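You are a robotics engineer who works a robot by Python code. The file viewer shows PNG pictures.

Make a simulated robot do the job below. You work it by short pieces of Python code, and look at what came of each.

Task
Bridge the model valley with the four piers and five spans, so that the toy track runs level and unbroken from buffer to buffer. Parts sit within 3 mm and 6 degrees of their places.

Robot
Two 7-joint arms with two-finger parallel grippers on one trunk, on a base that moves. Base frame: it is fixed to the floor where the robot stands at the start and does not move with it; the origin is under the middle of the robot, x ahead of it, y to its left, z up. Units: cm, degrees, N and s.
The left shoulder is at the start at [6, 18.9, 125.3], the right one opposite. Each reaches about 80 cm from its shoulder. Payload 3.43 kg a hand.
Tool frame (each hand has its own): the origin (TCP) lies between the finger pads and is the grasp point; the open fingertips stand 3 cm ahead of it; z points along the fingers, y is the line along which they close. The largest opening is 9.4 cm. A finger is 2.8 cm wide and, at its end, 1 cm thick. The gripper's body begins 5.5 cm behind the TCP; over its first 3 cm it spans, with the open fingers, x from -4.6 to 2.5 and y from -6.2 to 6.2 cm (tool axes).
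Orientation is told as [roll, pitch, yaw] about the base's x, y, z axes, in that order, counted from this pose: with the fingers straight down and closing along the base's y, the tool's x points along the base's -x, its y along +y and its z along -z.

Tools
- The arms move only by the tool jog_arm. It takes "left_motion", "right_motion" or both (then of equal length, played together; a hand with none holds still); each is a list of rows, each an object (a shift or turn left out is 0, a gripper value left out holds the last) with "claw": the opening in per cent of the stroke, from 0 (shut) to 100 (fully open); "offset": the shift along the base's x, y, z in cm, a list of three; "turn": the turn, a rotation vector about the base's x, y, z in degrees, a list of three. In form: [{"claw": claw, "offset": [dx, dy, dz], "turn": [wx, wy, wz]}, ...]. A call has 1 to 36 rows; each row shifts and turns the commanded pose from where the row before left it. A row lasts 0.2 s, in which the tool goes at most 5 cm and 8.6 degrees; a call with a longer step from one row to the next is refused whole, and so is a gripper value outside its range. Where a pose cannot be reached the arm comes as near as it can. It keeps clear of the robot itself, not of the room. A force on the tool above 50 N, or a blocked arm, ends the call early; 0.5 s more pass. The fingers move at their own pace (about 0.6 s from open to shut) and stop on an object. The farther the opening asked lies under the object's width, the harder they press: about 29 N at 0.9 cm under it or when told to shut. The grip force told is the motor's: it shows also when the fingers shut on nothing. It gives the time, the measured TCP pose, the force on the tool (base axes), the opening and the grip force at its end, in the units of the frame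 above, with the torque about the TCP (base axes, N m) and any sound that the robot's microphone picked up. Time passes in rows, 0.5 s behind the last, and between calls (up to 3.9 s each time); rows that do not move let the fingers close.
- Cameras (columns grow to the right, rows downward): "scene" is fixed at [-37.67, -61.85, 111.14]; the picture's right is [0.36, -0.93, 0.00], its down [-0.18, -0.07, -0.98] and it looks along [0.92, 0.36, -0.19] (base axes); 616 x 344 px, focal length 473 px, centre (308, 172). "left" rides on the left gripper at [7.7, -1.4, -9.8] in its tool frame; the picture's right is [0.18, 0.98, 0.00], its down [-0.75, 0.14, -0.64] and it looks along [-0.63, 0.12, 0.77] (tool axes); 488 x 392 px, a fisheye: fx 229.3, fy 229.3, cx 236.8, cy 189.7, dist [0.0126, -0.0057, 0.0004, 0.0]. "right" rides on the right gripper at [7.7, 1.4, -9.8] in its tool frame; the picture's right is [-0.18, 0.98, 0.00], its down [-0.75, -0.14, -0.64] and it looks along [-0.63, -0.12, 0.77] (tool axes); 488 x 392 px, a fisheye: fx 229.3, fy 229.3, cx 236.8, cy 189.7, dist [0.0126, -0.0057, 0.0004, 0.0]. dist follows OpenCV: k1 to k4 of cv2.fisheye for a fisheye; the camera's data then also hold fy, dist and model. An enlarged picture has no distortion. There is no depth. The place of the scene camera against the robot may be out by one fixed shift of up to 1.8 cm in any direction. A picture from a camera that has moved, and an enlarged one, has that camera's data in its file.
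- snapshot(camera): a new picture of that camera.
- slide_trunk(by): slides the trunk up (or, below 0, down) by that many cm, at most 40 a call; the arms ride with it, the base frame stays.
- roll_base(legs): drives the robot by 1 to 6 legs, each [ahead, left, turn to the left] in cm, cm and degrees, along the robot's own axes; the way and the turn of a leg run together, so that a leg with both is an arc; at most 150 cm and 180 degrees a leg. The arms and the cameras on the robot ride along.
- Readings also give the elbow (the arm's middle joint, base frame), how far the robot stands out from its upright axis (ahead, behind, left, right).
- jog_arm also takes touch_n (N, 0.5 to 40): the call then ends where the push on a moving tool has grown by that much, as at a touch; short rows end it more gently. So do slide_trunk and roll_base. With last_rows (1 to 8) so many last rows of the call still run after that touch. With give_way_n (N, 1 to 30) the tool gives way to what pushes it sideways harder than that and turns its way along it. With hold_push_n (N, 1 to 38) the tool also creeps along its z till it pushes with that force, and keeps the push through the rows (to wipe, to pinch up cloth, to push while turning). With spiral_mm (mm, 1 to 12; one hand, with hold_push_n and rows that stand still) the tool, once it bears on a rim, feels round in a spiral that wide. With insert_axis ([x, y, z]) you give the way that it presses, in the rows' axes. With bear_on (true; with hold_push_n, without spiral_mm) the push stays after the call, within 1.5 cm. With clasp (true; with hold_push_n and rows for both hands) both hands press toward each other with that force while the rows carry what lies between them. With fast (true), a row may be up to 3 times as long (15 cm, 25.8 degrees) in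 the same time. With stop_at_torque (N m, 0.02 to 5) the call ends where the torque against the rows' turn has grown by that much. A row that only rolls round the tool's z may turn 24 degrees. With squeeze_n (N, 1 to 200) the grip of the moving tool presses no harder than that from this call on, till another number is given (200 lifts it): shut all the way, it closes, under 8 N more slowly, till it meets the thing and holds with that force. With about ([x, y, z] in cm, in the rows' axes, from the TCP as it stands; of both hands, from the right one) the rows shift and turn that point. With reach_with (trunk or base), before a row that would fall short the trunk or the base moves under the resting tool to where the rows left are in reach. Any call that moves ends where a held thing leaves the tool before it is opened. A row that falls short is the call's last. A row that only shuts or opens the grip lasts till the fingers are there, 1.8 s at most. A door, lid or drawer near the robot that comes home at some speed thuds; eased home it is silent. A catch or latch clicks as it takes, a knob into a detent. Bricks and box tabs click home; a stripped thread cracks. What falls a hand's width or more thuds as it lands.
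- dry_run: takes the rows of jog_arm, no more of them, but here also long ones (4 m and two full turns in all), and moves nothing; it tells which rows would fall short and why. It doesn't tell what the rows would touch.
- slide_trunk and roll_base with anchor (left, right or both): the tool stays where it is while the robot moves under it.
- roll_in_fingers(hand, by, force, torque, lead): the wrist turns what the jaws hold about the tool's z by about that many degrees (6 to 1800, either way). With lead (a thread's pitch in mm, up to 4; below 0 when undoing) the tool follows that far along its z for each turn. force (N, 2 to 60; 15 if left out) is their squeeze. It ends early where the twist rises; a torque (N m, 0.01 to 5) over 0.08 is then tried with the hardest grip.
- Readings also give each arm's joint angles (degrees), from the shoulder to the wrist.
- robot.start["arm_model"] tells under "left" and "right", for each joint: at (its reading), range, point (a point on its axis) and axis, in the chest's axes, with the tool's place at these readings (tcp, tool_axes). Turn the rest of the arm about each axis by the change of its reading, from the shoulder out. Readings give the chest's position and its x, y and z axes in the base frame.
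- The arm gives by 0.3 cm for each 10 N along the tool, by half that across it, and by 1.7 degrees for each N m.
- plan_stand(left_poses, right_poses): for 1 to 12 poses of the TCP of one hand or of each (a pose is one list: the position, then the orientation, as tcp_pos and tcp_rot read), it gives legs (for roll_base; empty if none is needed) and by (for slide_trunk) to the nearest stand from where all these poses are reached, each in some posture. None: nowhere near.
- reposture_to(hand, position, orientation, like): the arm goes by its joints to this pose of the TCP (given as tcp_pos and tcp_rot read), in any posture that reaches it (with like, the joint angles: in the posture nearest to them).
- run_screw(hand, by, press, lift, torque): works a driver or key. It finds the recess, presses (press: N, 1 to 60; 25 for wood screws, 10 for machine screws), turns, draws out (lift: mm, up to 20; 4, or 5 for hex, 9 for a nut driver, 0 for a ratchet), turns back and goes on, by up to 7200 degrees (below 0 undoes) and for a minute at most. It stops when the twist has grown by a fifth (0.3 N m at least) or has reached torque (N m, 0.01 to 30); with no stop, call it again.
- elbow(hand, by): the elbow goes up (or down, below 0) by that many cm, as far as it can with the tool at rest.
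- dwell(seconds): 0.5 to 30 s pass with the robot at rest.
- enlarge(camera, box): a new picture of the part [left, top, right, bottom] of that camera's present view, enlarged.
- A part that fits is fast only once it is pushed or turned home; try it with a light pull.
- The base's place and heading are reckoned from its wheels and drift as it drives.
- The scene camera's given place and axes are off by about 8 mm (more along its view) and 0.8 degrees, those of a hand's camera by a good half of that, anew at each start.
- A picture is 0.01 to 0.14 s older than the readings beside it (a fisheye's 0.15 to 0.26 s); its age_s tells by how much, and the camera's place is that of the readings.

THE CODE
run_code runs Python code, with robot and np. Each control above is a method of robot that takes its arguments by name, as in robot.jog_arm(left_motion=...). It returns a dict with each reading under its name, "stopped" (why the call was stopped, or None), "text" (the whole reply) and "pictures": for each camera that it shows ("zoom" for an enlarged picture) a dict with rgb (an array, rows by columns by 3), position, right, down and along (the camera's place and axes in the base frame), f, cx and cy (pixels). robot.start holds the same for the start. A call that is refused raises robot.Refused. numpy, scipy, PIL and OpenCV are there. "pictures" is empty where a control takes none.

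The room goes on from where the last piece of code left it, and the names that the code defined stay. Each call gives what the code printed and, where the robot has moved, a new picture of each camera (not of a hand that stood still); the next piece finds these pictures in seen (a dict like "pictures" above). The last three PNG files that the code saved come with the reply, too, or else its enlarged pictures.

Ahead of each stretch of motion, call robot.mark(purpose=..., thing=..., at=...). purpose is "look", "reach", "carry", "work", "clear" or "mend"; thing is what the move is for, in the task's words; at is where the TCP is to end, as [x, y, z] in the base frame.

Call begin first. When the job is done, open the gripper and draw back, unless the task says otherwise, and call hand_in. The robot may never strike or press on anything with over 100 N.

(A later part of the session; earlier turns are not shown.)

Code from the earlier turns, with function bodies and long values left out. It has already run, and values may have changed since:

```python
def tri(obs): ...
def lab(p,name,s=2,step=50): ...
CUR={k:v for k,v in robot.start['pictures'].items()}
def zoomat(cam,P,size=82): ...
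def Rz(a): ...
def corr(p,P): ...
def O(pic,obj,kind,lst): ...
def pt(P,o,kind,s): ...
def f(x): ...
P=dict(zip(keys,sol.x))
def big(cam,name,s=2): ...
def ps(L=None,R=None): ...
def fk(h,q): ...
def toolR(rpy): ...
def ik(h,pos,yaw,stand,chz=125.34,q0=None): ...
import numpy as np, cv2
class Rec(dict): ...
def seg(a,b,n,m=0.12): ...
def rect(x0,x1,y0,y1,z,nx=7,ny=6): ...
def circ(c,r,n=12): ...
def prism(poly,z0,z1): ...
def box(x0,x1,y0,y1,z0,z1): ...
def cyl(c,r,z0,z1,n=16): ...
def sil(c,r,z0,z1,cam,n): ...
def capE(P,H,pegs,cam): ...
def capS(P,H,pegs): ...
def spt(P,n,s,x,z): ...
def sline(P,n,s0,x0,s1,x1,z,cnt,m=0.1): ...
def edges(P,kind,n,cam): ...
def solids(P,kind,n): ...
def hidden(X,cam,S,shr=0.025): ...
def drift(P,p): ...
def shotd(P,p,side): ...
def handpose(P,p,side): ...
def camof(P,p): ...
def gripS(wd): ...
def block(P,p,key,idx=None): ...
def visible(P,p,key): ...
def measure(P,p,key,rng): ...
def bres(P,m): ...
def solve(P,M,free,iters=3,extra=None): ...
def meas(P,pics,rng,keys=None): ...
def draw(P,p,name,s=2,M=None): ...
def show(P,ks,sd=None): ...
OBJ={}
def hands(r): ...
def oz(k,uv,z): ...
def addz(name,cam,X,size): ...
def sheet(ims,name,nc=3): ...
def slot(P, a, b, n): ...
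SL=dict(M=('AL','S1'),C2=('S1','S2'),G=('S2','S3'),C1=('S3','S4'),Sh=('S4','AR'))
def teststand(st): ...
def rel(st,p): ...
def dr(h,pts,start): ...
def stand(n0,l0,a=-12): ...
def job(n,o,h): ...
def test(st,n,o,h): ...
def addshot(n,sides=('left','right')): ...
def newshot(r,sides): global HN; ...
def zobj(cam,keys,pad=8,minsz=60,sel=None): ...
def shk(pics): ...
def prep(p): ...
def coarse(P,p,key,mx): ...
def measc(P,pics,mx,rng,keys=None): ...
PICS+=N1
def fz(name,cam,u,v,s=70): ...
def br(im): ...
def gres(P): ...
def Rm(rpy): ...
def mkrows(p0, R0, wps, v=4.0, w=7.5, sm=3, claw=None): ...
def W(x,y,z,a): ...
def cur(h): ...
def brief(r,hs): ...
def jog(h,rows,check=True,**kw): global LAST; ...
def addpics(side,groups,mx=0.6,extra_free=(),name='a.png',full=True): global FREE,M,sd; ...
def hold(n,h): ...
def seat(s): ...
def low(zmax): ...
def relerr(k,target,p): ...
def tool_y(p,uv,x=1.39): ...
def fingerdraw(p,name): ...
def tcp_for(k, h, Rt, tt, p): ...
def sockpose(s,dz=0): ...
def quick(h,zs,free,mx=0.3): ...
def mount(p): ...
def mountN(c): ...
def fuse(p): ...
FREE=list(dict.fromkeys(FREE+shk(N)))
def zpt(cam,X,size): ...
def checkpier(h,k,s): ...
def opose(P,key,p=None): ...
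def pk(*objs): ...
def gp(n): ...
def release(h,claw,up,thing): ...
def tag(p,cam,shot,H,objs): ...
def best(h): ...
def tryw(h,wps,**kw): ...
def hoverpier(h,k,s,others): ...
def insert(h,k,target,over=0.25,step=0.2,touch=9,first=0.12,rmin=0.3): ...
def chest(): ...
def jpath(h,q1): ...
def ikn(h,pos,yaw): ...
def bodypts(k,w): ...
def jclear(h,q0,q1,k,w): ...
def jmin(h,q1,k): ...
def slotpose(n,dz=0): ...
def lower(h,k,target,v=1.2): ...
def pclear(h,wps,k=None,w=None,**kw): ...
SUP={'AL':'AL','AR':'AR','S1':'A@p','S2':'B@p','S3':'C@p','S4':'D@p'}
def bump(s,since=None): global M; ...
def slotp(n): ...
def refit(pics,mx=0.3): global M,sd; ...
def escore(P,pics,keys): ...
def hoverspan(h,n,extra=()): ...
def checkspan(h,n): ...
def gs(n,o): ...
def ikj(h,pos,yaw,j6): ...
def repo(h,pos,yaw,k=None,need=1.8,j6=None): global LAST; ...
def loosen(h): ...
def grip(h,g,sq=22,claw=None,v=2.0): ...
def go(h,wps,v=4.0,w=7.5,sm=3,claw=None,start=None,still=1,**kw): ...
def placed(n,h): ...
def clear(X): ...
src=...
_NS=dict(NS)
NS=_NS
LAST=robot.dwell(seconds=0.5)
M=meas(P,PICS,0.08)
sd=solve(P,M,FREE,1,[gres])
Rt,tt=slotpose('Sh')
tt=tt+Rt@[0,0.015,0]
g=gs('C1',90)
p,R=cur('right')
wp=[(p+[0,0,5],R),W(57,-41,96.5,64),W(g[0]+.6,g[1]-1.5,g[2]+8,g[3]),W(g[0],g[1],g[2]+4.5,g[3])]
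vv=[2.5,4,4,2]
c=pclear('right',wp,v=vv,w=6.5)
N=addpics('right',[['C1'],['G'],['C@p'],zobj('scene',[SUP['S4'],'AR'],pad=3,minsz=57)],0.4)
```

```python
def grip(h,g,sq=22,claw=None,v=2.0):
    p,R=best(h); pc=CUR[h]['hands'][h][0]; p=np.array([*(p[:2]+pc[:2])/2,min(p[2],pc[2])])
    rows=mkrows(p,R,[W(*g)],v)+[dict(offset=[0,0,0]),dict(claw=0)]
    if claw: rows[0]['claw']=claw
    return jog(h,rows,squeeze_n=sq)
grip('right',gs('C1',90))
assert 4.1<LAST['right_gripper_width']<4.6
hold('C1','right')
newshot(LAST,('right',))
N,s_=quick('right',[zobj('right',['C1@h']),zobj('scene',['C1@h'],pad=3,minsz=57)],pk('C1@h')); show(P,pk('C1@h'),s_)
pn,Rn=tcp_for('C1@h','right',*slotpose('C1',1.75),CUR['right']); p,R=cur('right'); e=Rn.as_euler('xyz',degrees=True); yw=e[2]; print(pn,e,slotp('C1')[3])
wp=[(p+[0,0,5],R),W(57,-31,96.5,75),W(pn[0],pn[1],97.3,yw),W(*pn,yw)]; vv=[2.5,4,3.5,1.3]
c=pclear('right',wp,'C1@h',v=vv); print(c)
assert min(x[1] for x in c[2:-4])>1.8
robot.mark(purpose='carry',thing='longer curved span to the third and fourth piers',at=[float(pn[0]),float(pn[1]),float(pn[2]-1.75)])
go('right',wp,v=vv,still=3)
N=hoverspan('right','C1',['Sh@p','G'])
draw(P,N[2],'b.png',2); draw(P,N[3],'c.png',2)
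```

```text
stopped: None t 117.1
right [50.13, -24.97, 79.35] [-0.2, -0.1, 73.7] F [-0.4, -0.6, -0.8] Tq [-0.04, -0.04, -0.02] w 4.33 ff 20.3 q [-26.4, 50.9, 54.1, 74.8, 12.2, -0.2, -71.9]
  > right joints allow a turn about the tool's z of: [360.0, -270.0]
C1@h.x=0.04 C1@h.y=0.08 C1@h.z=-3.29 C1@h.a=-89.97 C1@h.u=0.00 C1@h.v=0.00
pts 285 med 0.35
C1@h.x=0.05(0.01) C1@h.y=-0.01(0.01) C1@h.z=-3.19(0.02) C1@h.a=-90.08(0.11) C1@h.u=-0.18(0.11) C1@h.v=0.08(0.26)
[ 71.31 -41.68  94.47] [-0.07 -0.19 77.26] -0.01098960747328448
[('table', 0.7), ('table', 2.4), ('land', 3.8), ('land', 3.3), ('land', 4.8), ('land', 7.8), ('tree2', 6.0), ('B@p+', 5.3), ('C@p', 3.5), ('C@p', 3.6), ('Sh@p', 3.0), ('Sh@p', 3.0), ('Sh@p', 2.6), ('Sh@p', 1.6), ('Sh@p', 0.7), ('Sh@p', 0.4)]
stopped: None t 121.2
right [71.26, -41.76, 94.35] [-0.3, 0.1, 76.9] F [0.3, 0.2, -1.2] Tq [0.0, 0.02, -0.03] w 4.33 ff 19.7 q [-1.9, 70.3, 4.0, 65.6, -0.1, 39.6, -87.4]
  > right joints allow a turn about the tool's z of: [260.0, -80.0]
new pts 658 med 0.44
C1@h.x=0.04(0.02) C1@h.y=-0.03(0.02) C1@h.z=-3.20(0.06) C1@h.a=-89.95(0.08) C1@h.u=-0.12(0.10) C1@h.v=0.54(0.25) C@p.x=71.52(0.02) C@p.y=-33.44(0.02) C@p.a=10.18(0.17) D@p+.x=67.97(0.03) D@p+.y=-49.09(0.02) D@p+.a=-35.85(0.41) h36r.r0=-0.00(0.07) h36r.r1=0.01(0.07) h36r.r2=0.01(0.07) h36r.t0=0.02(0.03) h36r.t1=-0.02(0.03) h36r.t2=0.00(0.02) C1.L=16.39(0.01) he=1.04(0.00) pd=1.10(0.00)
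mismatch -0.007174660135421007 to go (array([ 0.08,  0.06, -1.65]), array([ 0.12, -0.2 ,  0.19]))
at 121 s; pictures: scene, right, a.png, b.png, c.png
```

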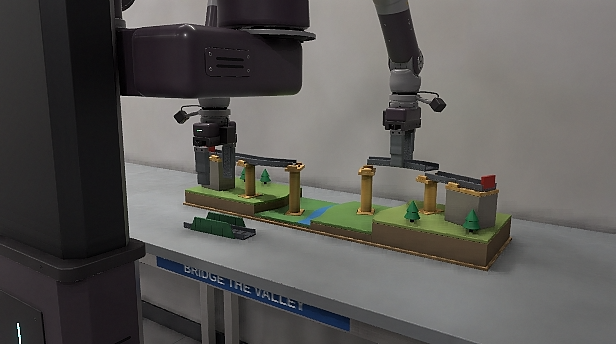

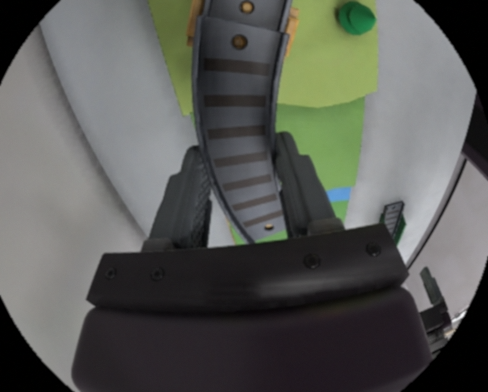

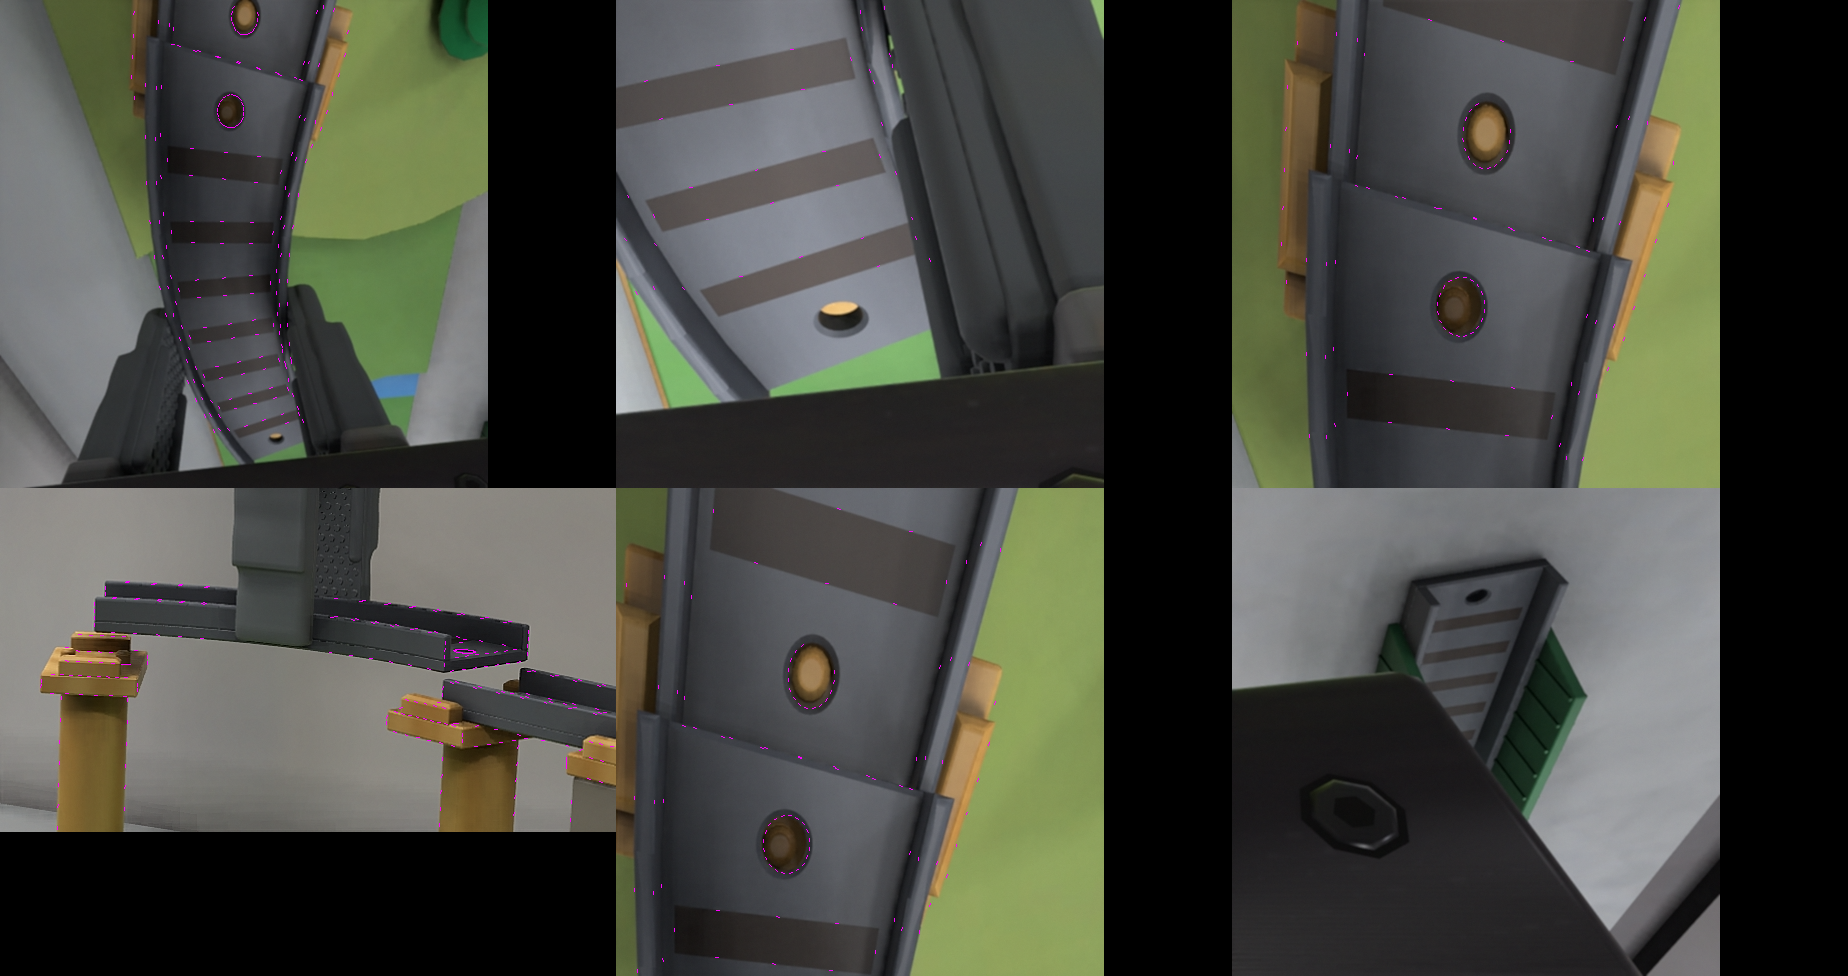

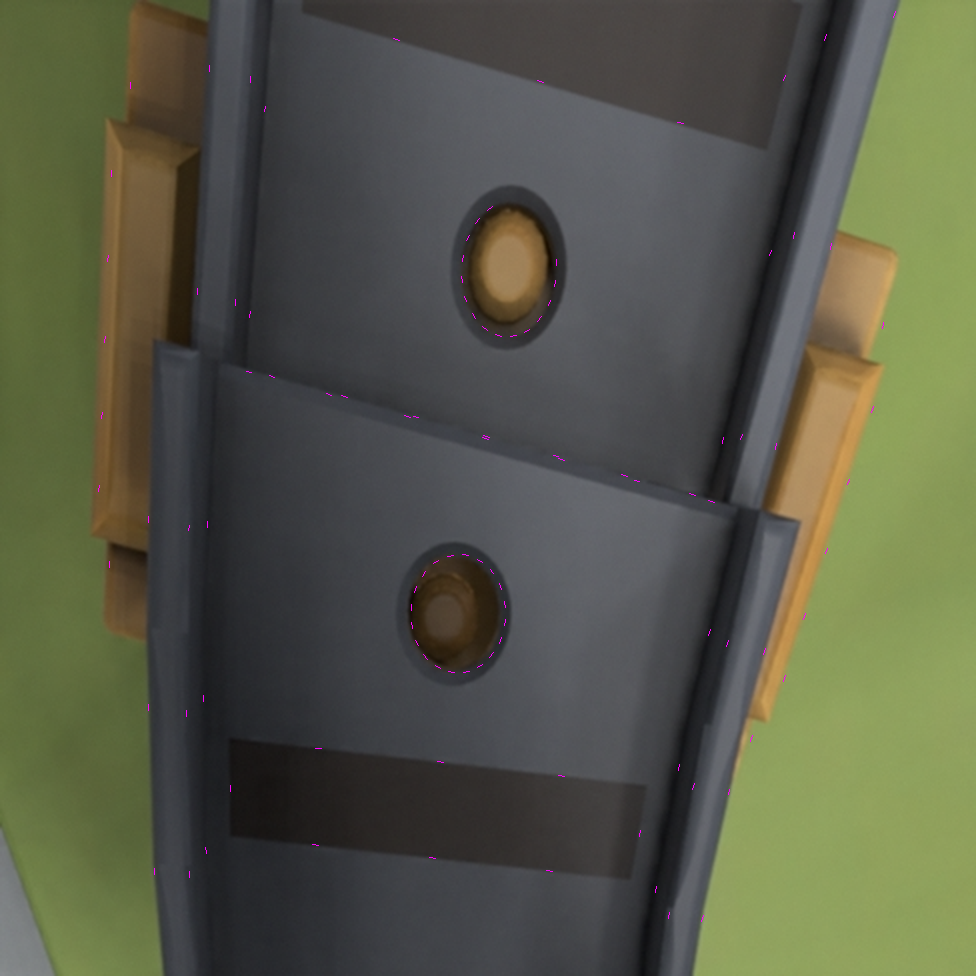

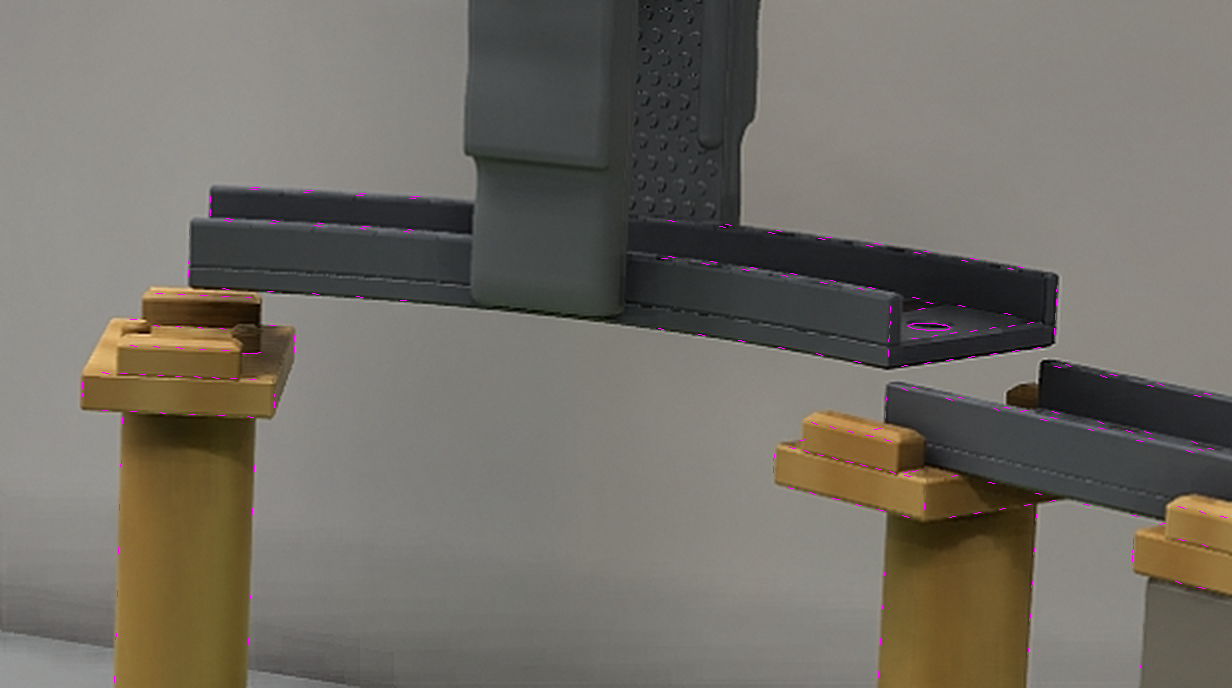

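```python
def fitcheck(n,R,t,neigh):
    h=P[n+'.L']/2; out={}
    for sgn,sup in zip((1,-1),SL[n]):
        Rs,ts=opose(P,SUP[sup]); peg=ts+Rs@[0,-sgn*P['pd'],0]; hole=t+R@spt(P,n,sgn*(h-P['he']),0,0)
        out[sup+' hole-peg (across,along)']=np.round((Rs.T@(hole-peg))[:2],2)
        k=neigh.get(sup)
        if k:
            m=OBJ[k]['n']; Rk,tk=opose(P,k); g=[]
            for x in(-2.18,2.18):
                a=t+R@spt(P,n,sgn*h,x,0); b=tk+Rk@spt(P,m,-sgn*P[m+'.L']/2,x,0); g.append(sgn*(Rs.T@(b-a))[1])
            out[sup+' gaps']=np.round(g,2)
    return out
show(P,pk('Sh@p'),sd)
print('now',fitcheck('C1',*opose(P,'C1@h',CUR['right']),{'S4':'Sh@p'}))
print('aim',fitcheck('C1',*slotpose('C1'),{'S4':'Sh@p'}))
```

```text
Sh@p.x=65.58(0.03) Sh@p.y=-52.56(0.03) Sh@p.a=-34.46(0.37)
now {'S3 hole-peg (across,along)': array([-0.07, -0.04]), 'S4 hole-peg (across,along)': array([-0.06, -0.11]), 'S4 gaps': array([-0.  , -0.07])}
aim {'S3 hole-peg (across,along)': array([0., 0.]), 'S4 hole-peg (across,along)': array([ 0., -0.]), 'S4 gaps': array([0.09, 0.04])}
at 121 s; pictures: none, as the robot has not moved
```

```python
Rt,tt=slotpose('C1'); tt=tt+opose(P,SUP['S4'])[0]@[0,0.04,0]
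print(fitcheck('C1',Rt,tt,{'S4':'Sh@p'}))
insert('right','C1@h',(Rt,tt),over=0.15,step=0.2,touch=6,first=0.03,rmin=np.array([.6,.8,.15]))
e=checkspan('right','C1')
```

```text
{'S3 hole-peg (across,along)': array([0.03, 0.03]), 'S4 hole-peg (across,along)': array([0.  , 0.04]), 'S4 gaps': array([0.13, 0.08])}
corr [ 0.11  0.09 -1.65] [0.   0.   0.19] expected seat z 92.7136540740109
stopped: None t 123.4
right [71.51, -41.65, 92.69] [-0.3, -0.1, 77.5] F [-0.9, -1.4, 4.5] Tq [0.15, 0.04, 0.05] w 4.33 ff 19.9 q [-2.0, 73.2, 3.9, 63.0, 0.1, 39.5, -87.9]
  > right joints allow a turn about the tool's z of: [260.0, -80.0]
pts 518 med 0.44
C1@h.x=0.04(0.00) C1@h.y=-0.03(0.01) C1@h.z=-3.20(0.01) C1@h.a=-89.93(0.05) C1@h.u=-0.13(0.06) C1@h.v=0.59(0.18) h37r.r0=0.01(0.06) h37r.r1=0.02(0.07) h37r.r2=-0.01(0.07) h37r.t0=-0.07(0.01) h37r.t1=0.07(0.01) h37r.t2=0.04(0.01)
to go (array([-0.04, -0.02, -0.05]), array([-0.03, -0.36, -0.31]))
at 123 s; pictures: scene, right, a.png, b.png
```

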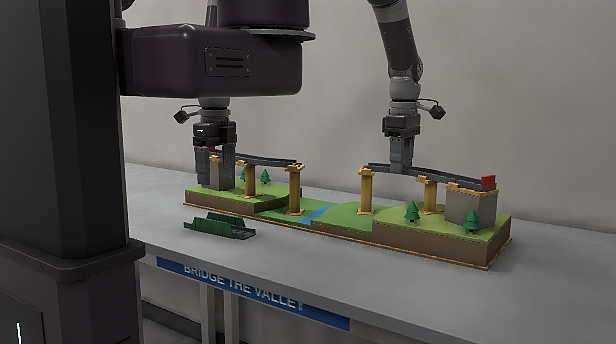

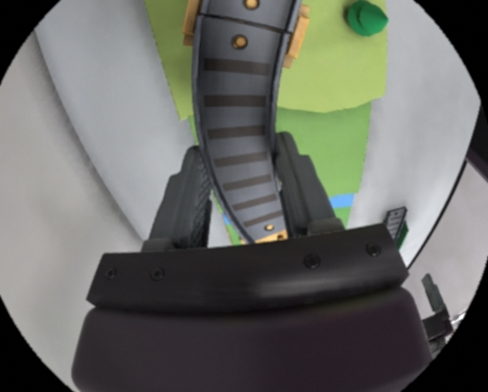

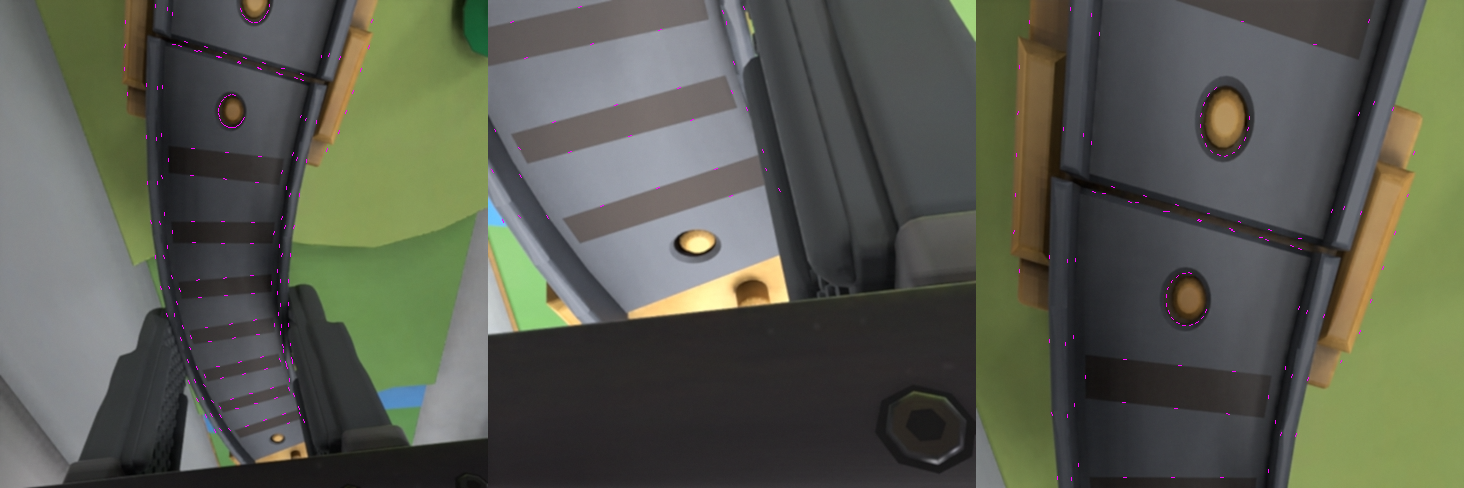

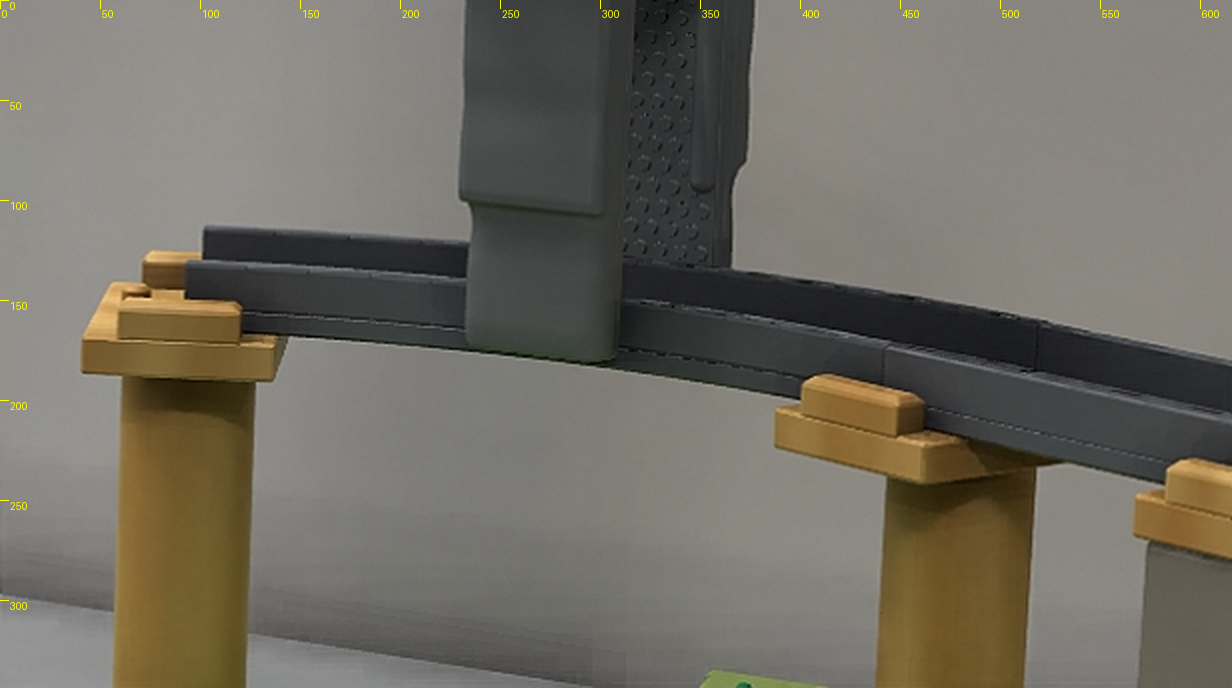

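```python
placed('C1','right'); bump('S3')
p,R=cur('right')
robot.mark(purpose='clear',thing='longer curved span',at=[60,-49,106])
jog('right',[dict(claw=69)],check=False)
p,R=cur('right')
wp=[(p+[0,0,5],R),W(60,-49,106,74)]; vv=[2.5,4]
print(pclear('right',wp,v=vv))
go('right',wp,v=vv,still=2,claw=[(3,100)])
newshot(LAST,('right','left'))
hi=lambda X:X[:,2]>P['top']-1
N=addpics('right',[zobj('right',[SUP['S3']],sel=hi),zobj('right',[SUP['S4']],sel=hi),zobj('right',[SUP['S2']],sel=hi),zobj('scene',[SUP['S2'],SUP['S3']],pad=3,minsz=57),zobj('left',['G']),zobj('left',[SUP['S2']])],0.4)
show(P,pk('G',SUP['S2'],SUP['S3'],'C1@p','C2@p')+shk(N),sd)
print(slotp('G')[1:],fitcheck('G',*slotpose('G'),{'S2':'C2@p','S3':'C1@p'}))
```

```text
stopped: None t 124.5
right [71.43, -41.56, 92.71] [-0.1, 0.0, 77.4] F [-0.4, -0.6, 0.3] Tq [-0.01, 0.01, 0.0] w 6.54 ff 0.0 q [-2.1, 73.4, 3.8, 62.8, 0.0, 39.8, -87.8]
  > right joints allow a turn about the tool's z of: [260.0, -80.0]
[('C1@p', 1.0), ('C1@p', 1.3), ('C1@p', 3.7), ('Sh@p', 5.9), ('AR', 8.0), ('AR', 9.8), ('AR', 9.9), ('AR', 10.5)]
stopped: None t 126.5
right [59.89, -49.22, 105.78] [-0.1, 0.2, 74.0] F [0.3, -0.1, 0.2] Tq [-0.03, 0.01, 0.02] w 9.41 ff 0.1 q [10.6, 38.2, 11.1, 95.6, -0.4, 34.9, -96.8]
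  > right joints allow a turn about the tool's z of: [270.0, -70.0]
new pts 722 med 0.4
G.x=52.00(0.02) G.y=-3.52(0.02) G.a=-7.89(0.04) B@p+.x=68.51(0.02) B@p+.y=-15.64(0.02) B@p+.a=10.11(0.24) C@p+.x=71.50(0.03) C@p+.y=-33.46(0.02) C@p+.a=10.24(0.33) C1@p.x=71.39(0.03) C1@p.y=-41.62(0.02) C1@p.a=-12.57(0.10) C2@p.x=68.25(0.03) C2@p.y=-8.82(0.03) C2@p.a=-4.69(0.22) h38l.r0=-0.01(0.06) h38l.r1=0.01(0.06) h38l.r2=-0.02(0.05) h38l.t0=-0.01(0.03) h38l.t1=0.04(0.03) h38l.t2=-0.05(0.02) h38r.r0=0.05(0.06) h38r.r1=-0.01(0.06) h38r.r2=0.04(0.06) h38r.t0=-0.05(0.03) h38r.t1=0.04(0.03) h38r.t2=0.04(0.03)
(array([ 70.  , -24.55,  89.52]), np.float64(9.426957647712712), np.float64(0.078229468319444)) {'S2 hole-peg (across,along)': array([-0.  , -0.04]), 'S2 gaps': array([0.17, 0.22]), 'S3 hole-peg (across,along)': array([0.  , 0.04]), 'S3 gaps': array([0.15, 0.13])}
at 127 s; pictures: scene, right, a.png
```

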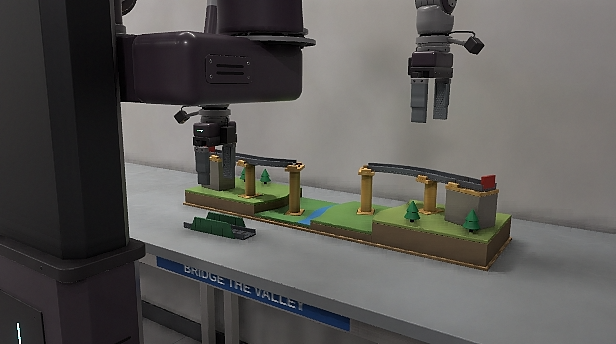

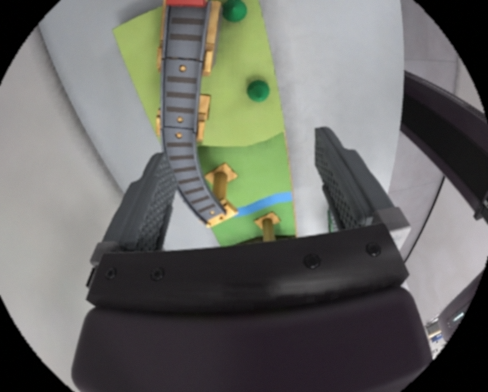

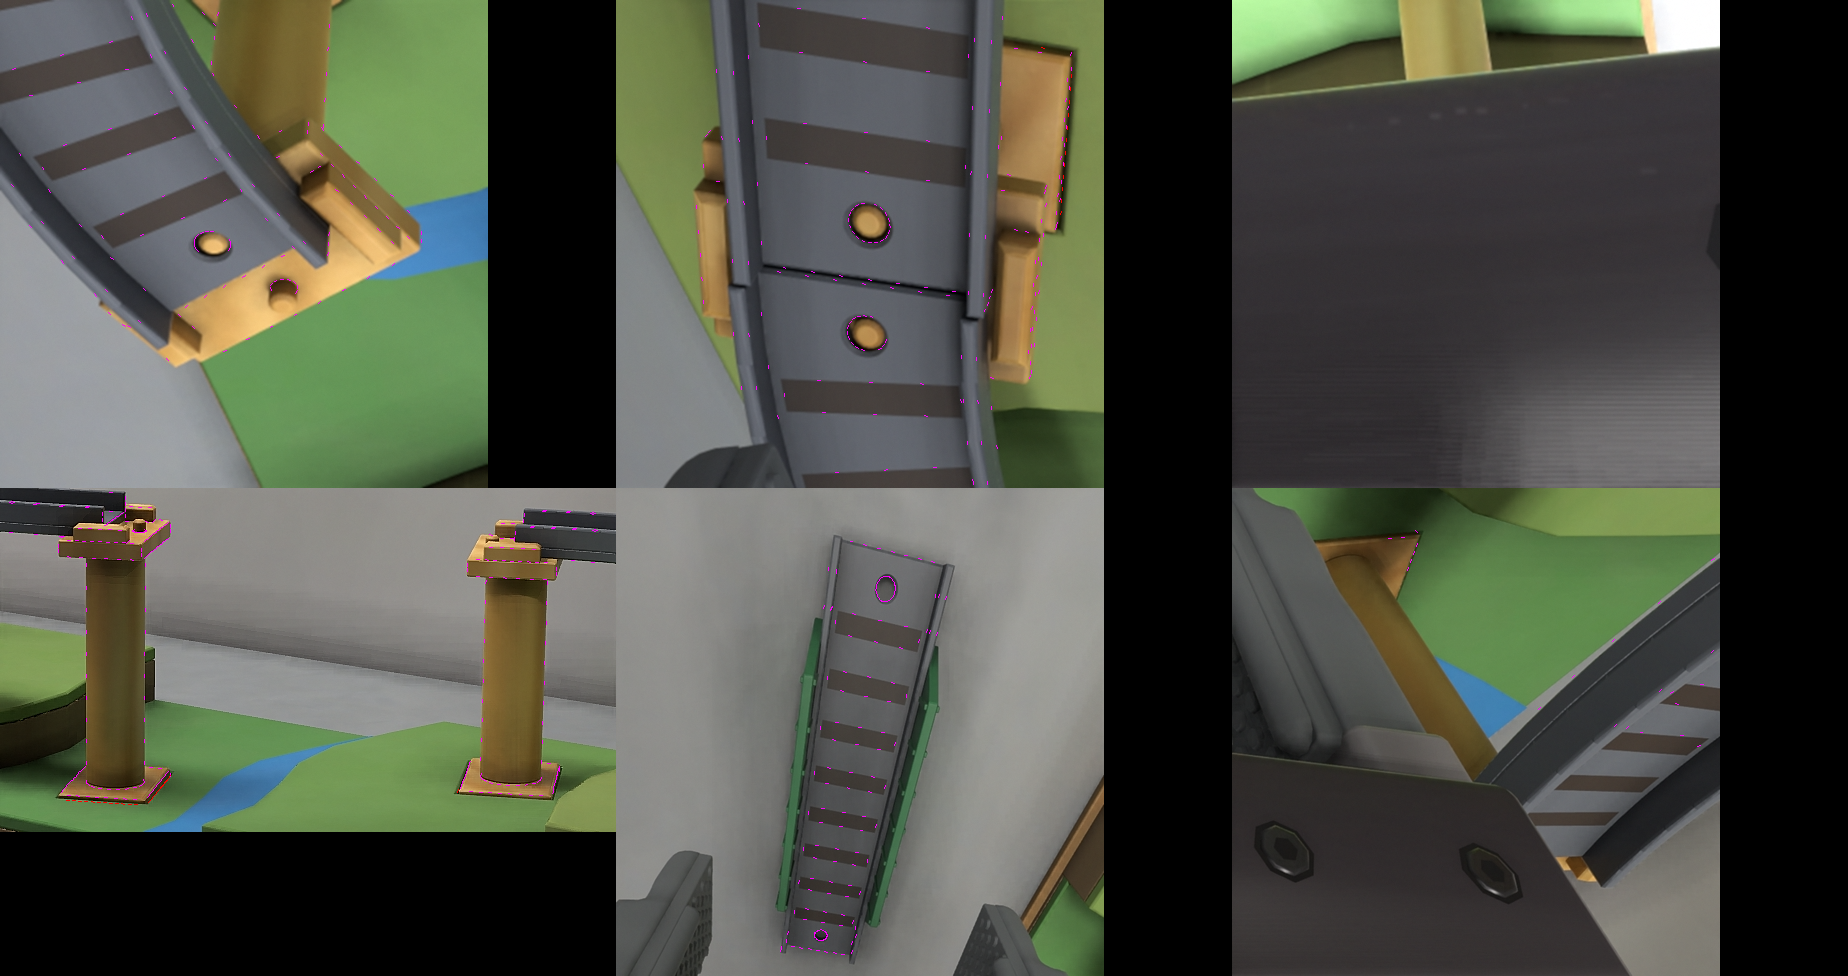

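```python
g=gs('G',-90); robot.mark(purpose='reach',thing='girder span',at=[float(x) for x in g[:3]])
grip('left',g,v=2.6)
assert 4.6<LAST['left_gripper_width']<5.6
hold('G','left')
newshot(LAST,('left',))
N,s_=quick('left',[zobj('left',['G@h']),zobj('scene',['G@h'],pad=3,minsz=57)],pk('G@h')); show(P,pk('G@h'),s_)
sheet([draw(P,p,None,1) for p in N],'a.png',2)
pn,Rn=tcp_for('G@h','left',*slotpose('G',1.75),CUR['left']); p,R=cur('left'); e=Rn.as_euler('xyz',degrees=True); yw=e[2]; print(pn,e)
wp=[(p+[0,0,5],R),W(53,-7,97,-95),W(pn[0],pn[1],98.3,yw),W(*pn,yw)]; vv=[2.5,4,3.5,1.3]
print(pclear('left',wp,'G@h',v=vv),tryw('left',wp,v=vv))
for w_ in wp[:3]: print(ikn('left',w_[0],w_[1].as_euler('xyz',degrees=True)[2]))
```

```text
stopped: None t 129.8
left [52.03, -3.47, 80.15] [0.0, 0.0, -97.9] F [0.0, 0.1, 0.3] Tq [-0.02, 0.02, -0.01] w 5.12 ff 20.3 q [-6.6, 58.9, 41.2, 95.9, 0.3, -16.1, -79.2]
  > left joints allow a turn about the tool's z of: [90.0, -250.0]
G@h.x=0.05 G@h.y=-0.02 G@h.z=-4.09 G@h.a=90.01 G@h.u=0.00 G@h.v=0.00
pts 160 med 0.23
G@h.x=0.01(0.01) G@h.y=-0.03(0.02) G@h.z=-4.03(0.02) G@h.a=90.02(0.12) G@h.u=-0.05(0.16) G@h.v=-0.06(0.44)
[ 70.05 -24.56  95.31] [ -0.06   0.05 -80.59]
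[('table', 0.7), ('table', 2.5), ('table', 5.2), ('B@p+', 6.4), ('land', 6.8), ('B@p+', 6.9), ('B@p+', 6.2), ('B@p+', 4.4), ('B@p+', 3.5), ('C2@p', 2.8), ('C2@p', 2.9), ('C2@p', 3.1), ('C1@p', 3.1), ('C1@p', 2.7), ('C1@p', 1.7), ('C1@p', 0.7), ('C1@p', 0.4)] ('every row is in reach', 17)
[ -6.67  48.99  40.6  104.55   0.36 -14.09 -79.08]
[-13.15  30.14  29.07 120.71 -32.16   0.16 -37.19]
[-22.76  55.4   18.34  62.21  -0.11  44.11 -45.24]
at 130 s; pictures: scene, left, a.png
```

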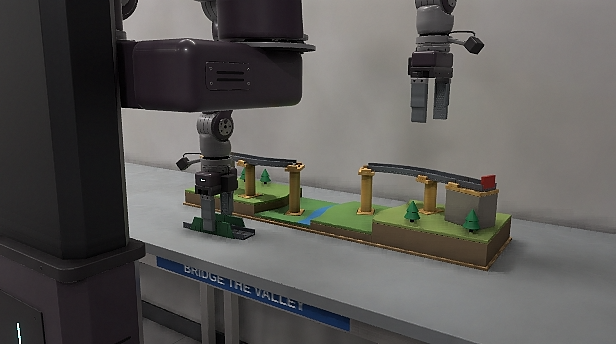

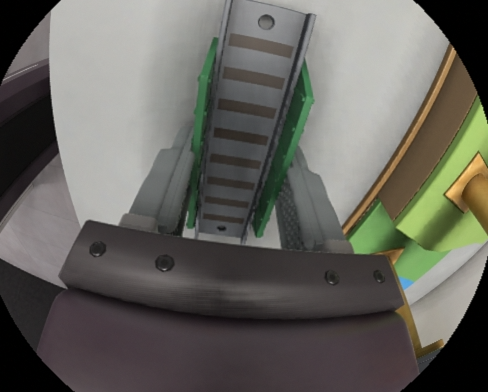

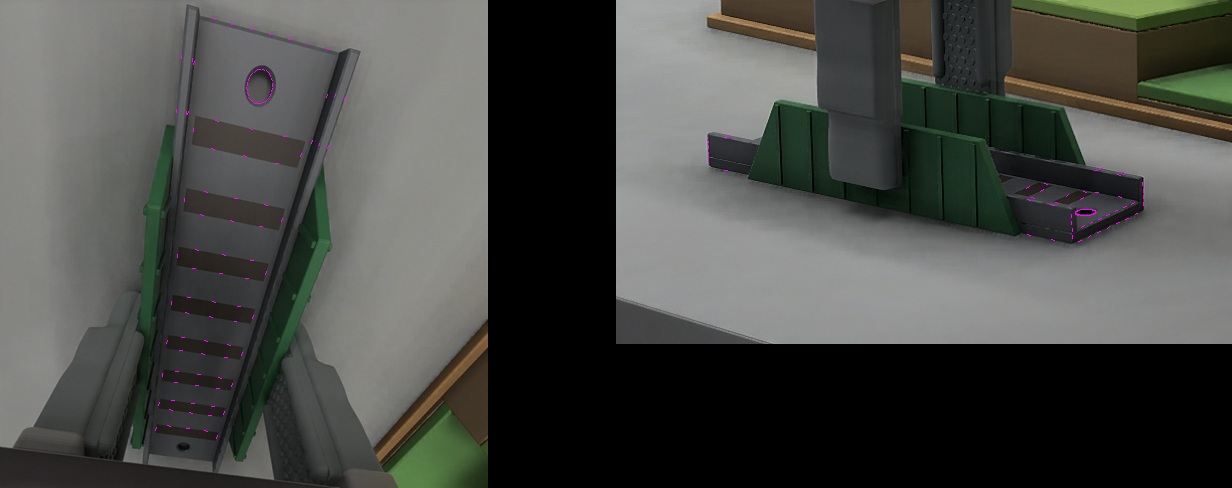

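```python
wp=[(p+[0,0,5],R),W(53.5,-7.5,98.5,-95),W(pn[0],pn[1],99.3,yw),W(*pn,yw)]; vv=[2.5,4,3.8,1.4]
c=pclear('left',wp,'G@h',v=vv); print(c); assert min(x[1] for x in c[2:-4])>2.4
robot.mark(purpose='carry',thing='girder span to the second and third piers',at=[float(pn[0]),float(pn[1]),float(pn[2]-1.75)])
go('left',wp,v=vv,still=3)
assert np.linalg.norm(np.array(LAST['left_tcp_pos'])-pn)<0.6
def hoverG():
    newshot(LAST,('left','right')); k='G@h'; a,b=SUP['S2'],SUP['S3']
    zs=[zobj('left',[k]),zobj('left',[a],sel=hi),zobj('right',[b],sel=hi),zobj('scene',[k,a,b],pad=3,minsz=57,sel=hi),zobj('right',[SUP['S4']],sel=hi),zobj('left',[SUP['S3']])]
    N=addpics('left',zs,0.35,pk(k)); show(P,pk(k,a,b)+shk(N)+['G.L'],sd)
    print('to go',relerr(k,slotpose('G'),CUR['left'])); nb={'S2':'C2@p','S3':'C1@p'}
    print('now',fitcheck('G',*opose(P,k,CUR['left']),nb)); print('aim',fitcheck('G',*slotpose('G'),nb)); return N
N=hoverG(); draw(P,N[2],'b.png',2); draw(P,N[3],'c.png',2)
```

```text
[('table', 0.7), ('table', 2.5), ('table', 5.3), ('B@p+', 6.3), ('land', 6.7), ('A@p+', 6.8), ('B@p+', 6.2), ('C2@p', 5.1), ('C2@p', 3.9), ('C2@p', 4.0), ('C2@p', 4.1), ('C1@p', 4.3), ('C1@p', 4.0), ('C1@p', 3.1), ('C1@p', 1.8), ('C1@p', 0.8), ('C1@p', 0.4)]
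stopped: None t 133.8
left [70.08, -24.58, 95.13] [0.3, -0.1, -80.8] F [-0.6, 0.6, -0.3] Tq [-0.02, 0.0, -0.01] w 5.12 ff 19.8 q [-22.7, 62.1, 11.2, 66.7, -0.2, 39.6, -45.5]
  > left joints allow a turn about the tool's z of: [120.0, -210.0]
new pts 744 med 0.38
G@h.x=0.02(0.02) G@h.y=-0.03(0.02) G@h.z=-4.05(0.06) G@h.a=90.02(0.09) G@h.u=-0.15(0.12) G@h.v=0.07(0.39) B@p+.x=68.52(0.02) B@p+.y=-15.64(0.02) B@p+.a=10.08(0.20) C@p+.x=71.50(0.02) C@p+.y=-33.45(0.02) C@p+.a=10.25(0.27) h40l.r0=-0.01(0.06) h40l.r1=0.00(0.07) h40l.r2=-0.00(0.06) h40l.t0=-0.02(0.02) h40l.t1=-0.02(0.02) h40l.t2=0.01(0.02) h40r.r0=0.03(0.06) h40r.r1=0.02(0.05) h40r.r2=0.01(0.05) h40r.t0=-0.05(0.03) h40r.t1=0.01(0.03) h40r.t2=0.02(0.03) G.L=17.87(0.01)
to go (array([ 0.04,  0.04, -1.62]), array([0.26, 0.27, 0.15]))
now {'S2 hole-peg (across,along)': array([-0.02, -0.08]), 'S2 gaps': array([0.18, 0.24]), 'S3 hole-peg (across,along)': array([-0.06,  0.  ]), 'S3 gaps': array([0.12, 0.09])}
aim {'S2 hole-peg (across,along)': array([-0.  , -0.04]), 'S2 gaps': array([0.15, 0.19]), 'S3 hole-peg (across,along)': array([0.  , 0.04]), 'S3 gaps': array([0.15, 0.13])}
at 134 s; pictures: scene, left, a.png, b.png, c.png
```

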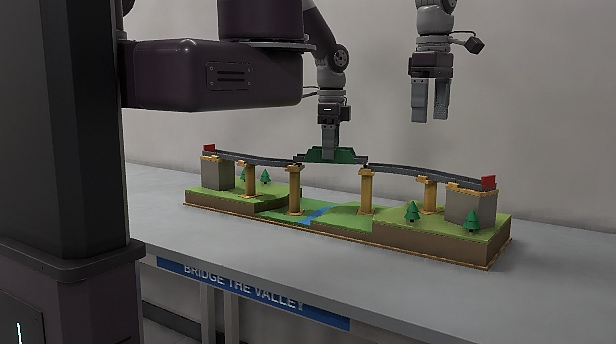

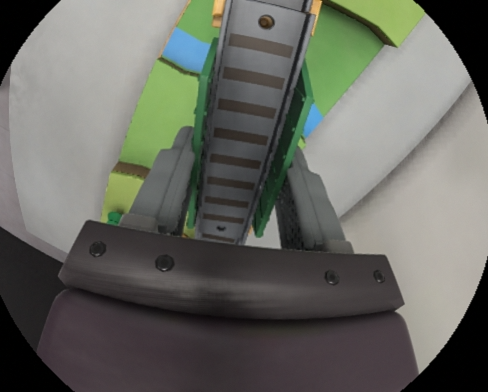

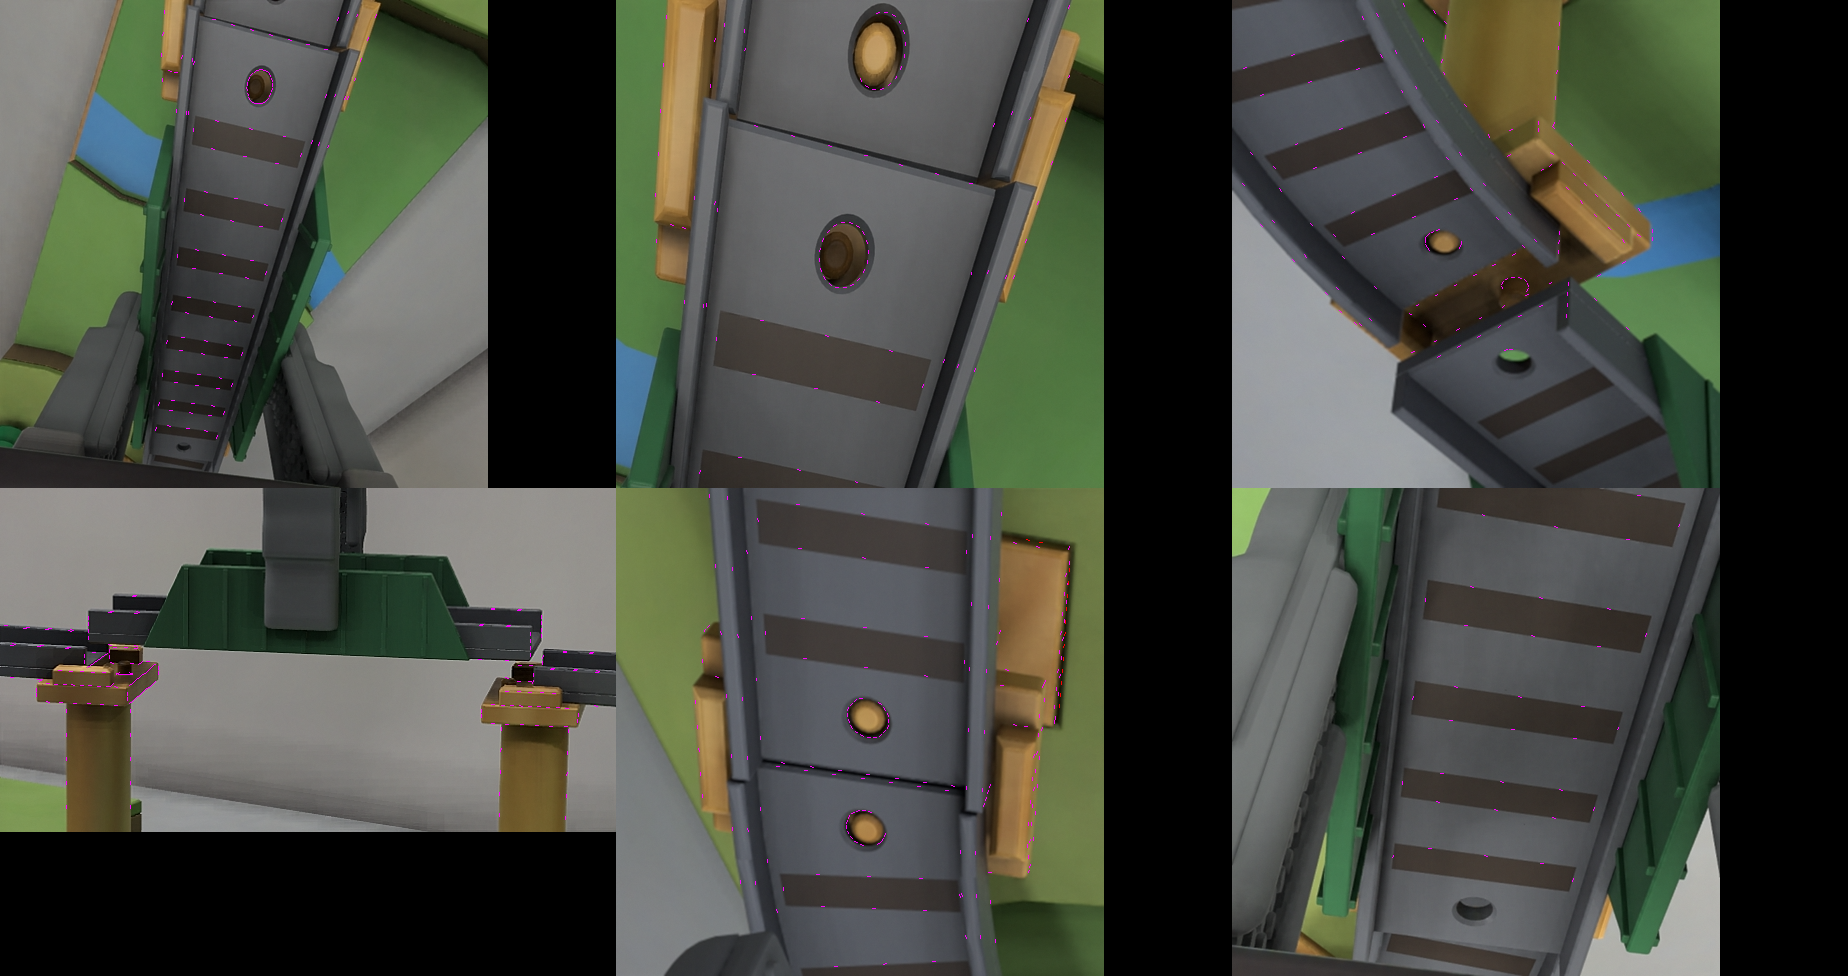

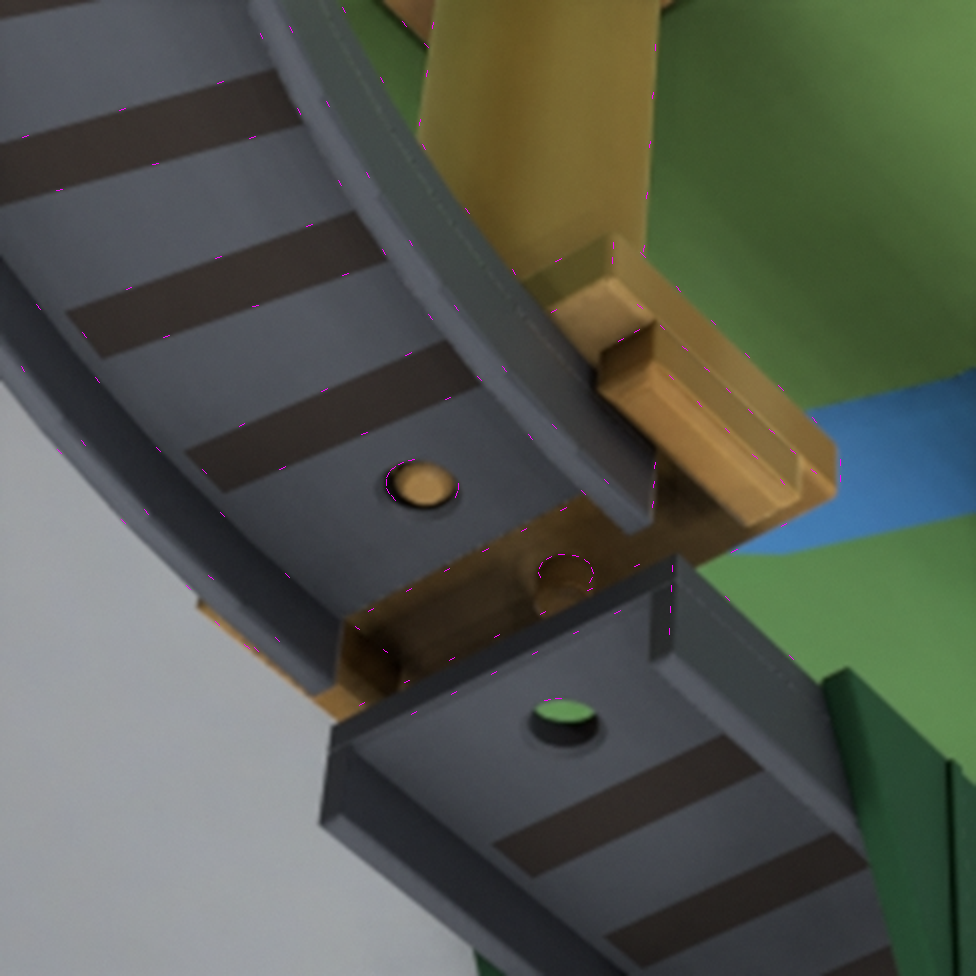

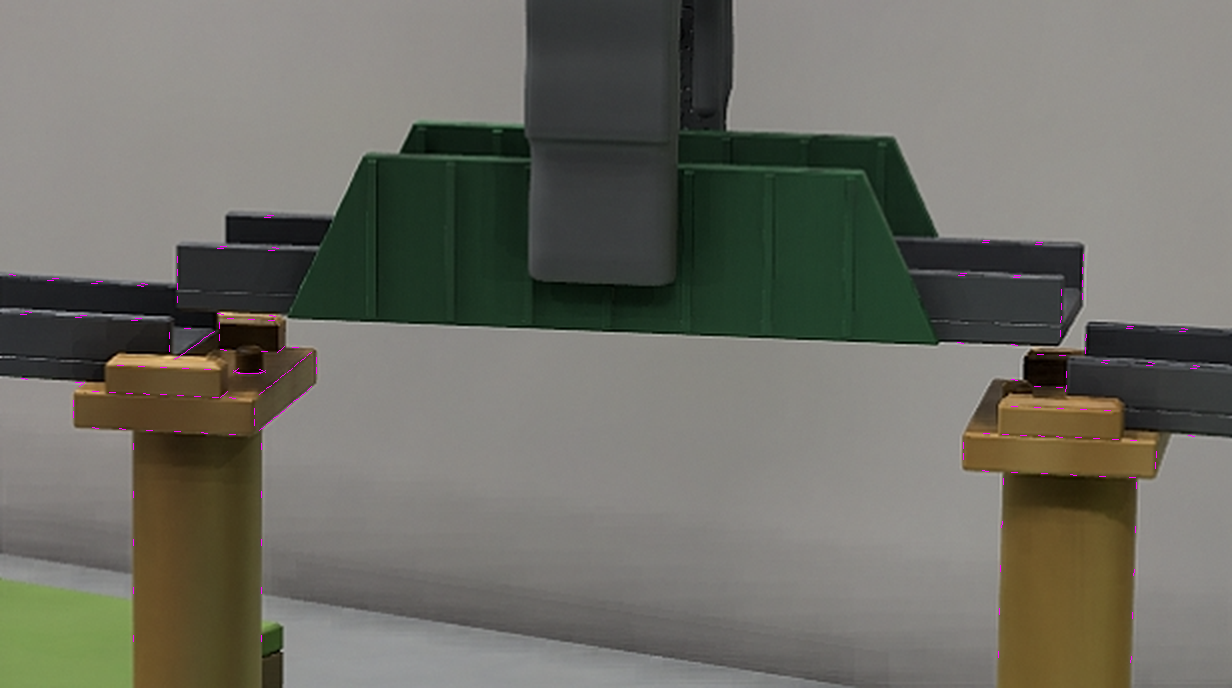

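```python
insert('left','G@h',slotpose('G'),over=0.15,step=0.2,touch=6,first=0.06,rmin=np.array([.6,.8,.3]))
newshot(LAST,('left','right')); k='G@h'; a,b=SUP['S2'],SUP['S3']
zs=[zobj('left',[k]),zobj('left',[a],sel=hi),zobj('right',[b],sel=hi),zobj('scene',[k,a,b],pad=3,minsz=57,sel=hi)]
N,s_=quick('left',zs,pk(k)); print('to go',relerr(k,slotpose('G'),CUR['left']))
sheet([draw(P,p,None,1) for p in N[:3]],'a.png',3); lab(N[3],'b.png')
```

```text
corr [ 0.04  0.04 -1.62] [0. 0. 0.] expected seat z 93.55183749526645
stopped: None t 136.2
left [70.04, -24.45, 93.57] [0.2, 0.1, -80.7] F [0.0, -0.2, 4.8] Tq [0.07, 0.11, 0.04] w 5.12 ff 20.3 q [-22.7, 64.7, 11.2, 64.9, -0.3, 39.1, -45.4]
  > left joints allow a turn about the tool's z of: [120.0, -210.0]
pts 519 med 0.41
to go (array([0.  , 0.  , 0.01]), array([0.03, 0.13, 0.12]))
at 136 s; pictures: scene, left, a.png, b.png
```

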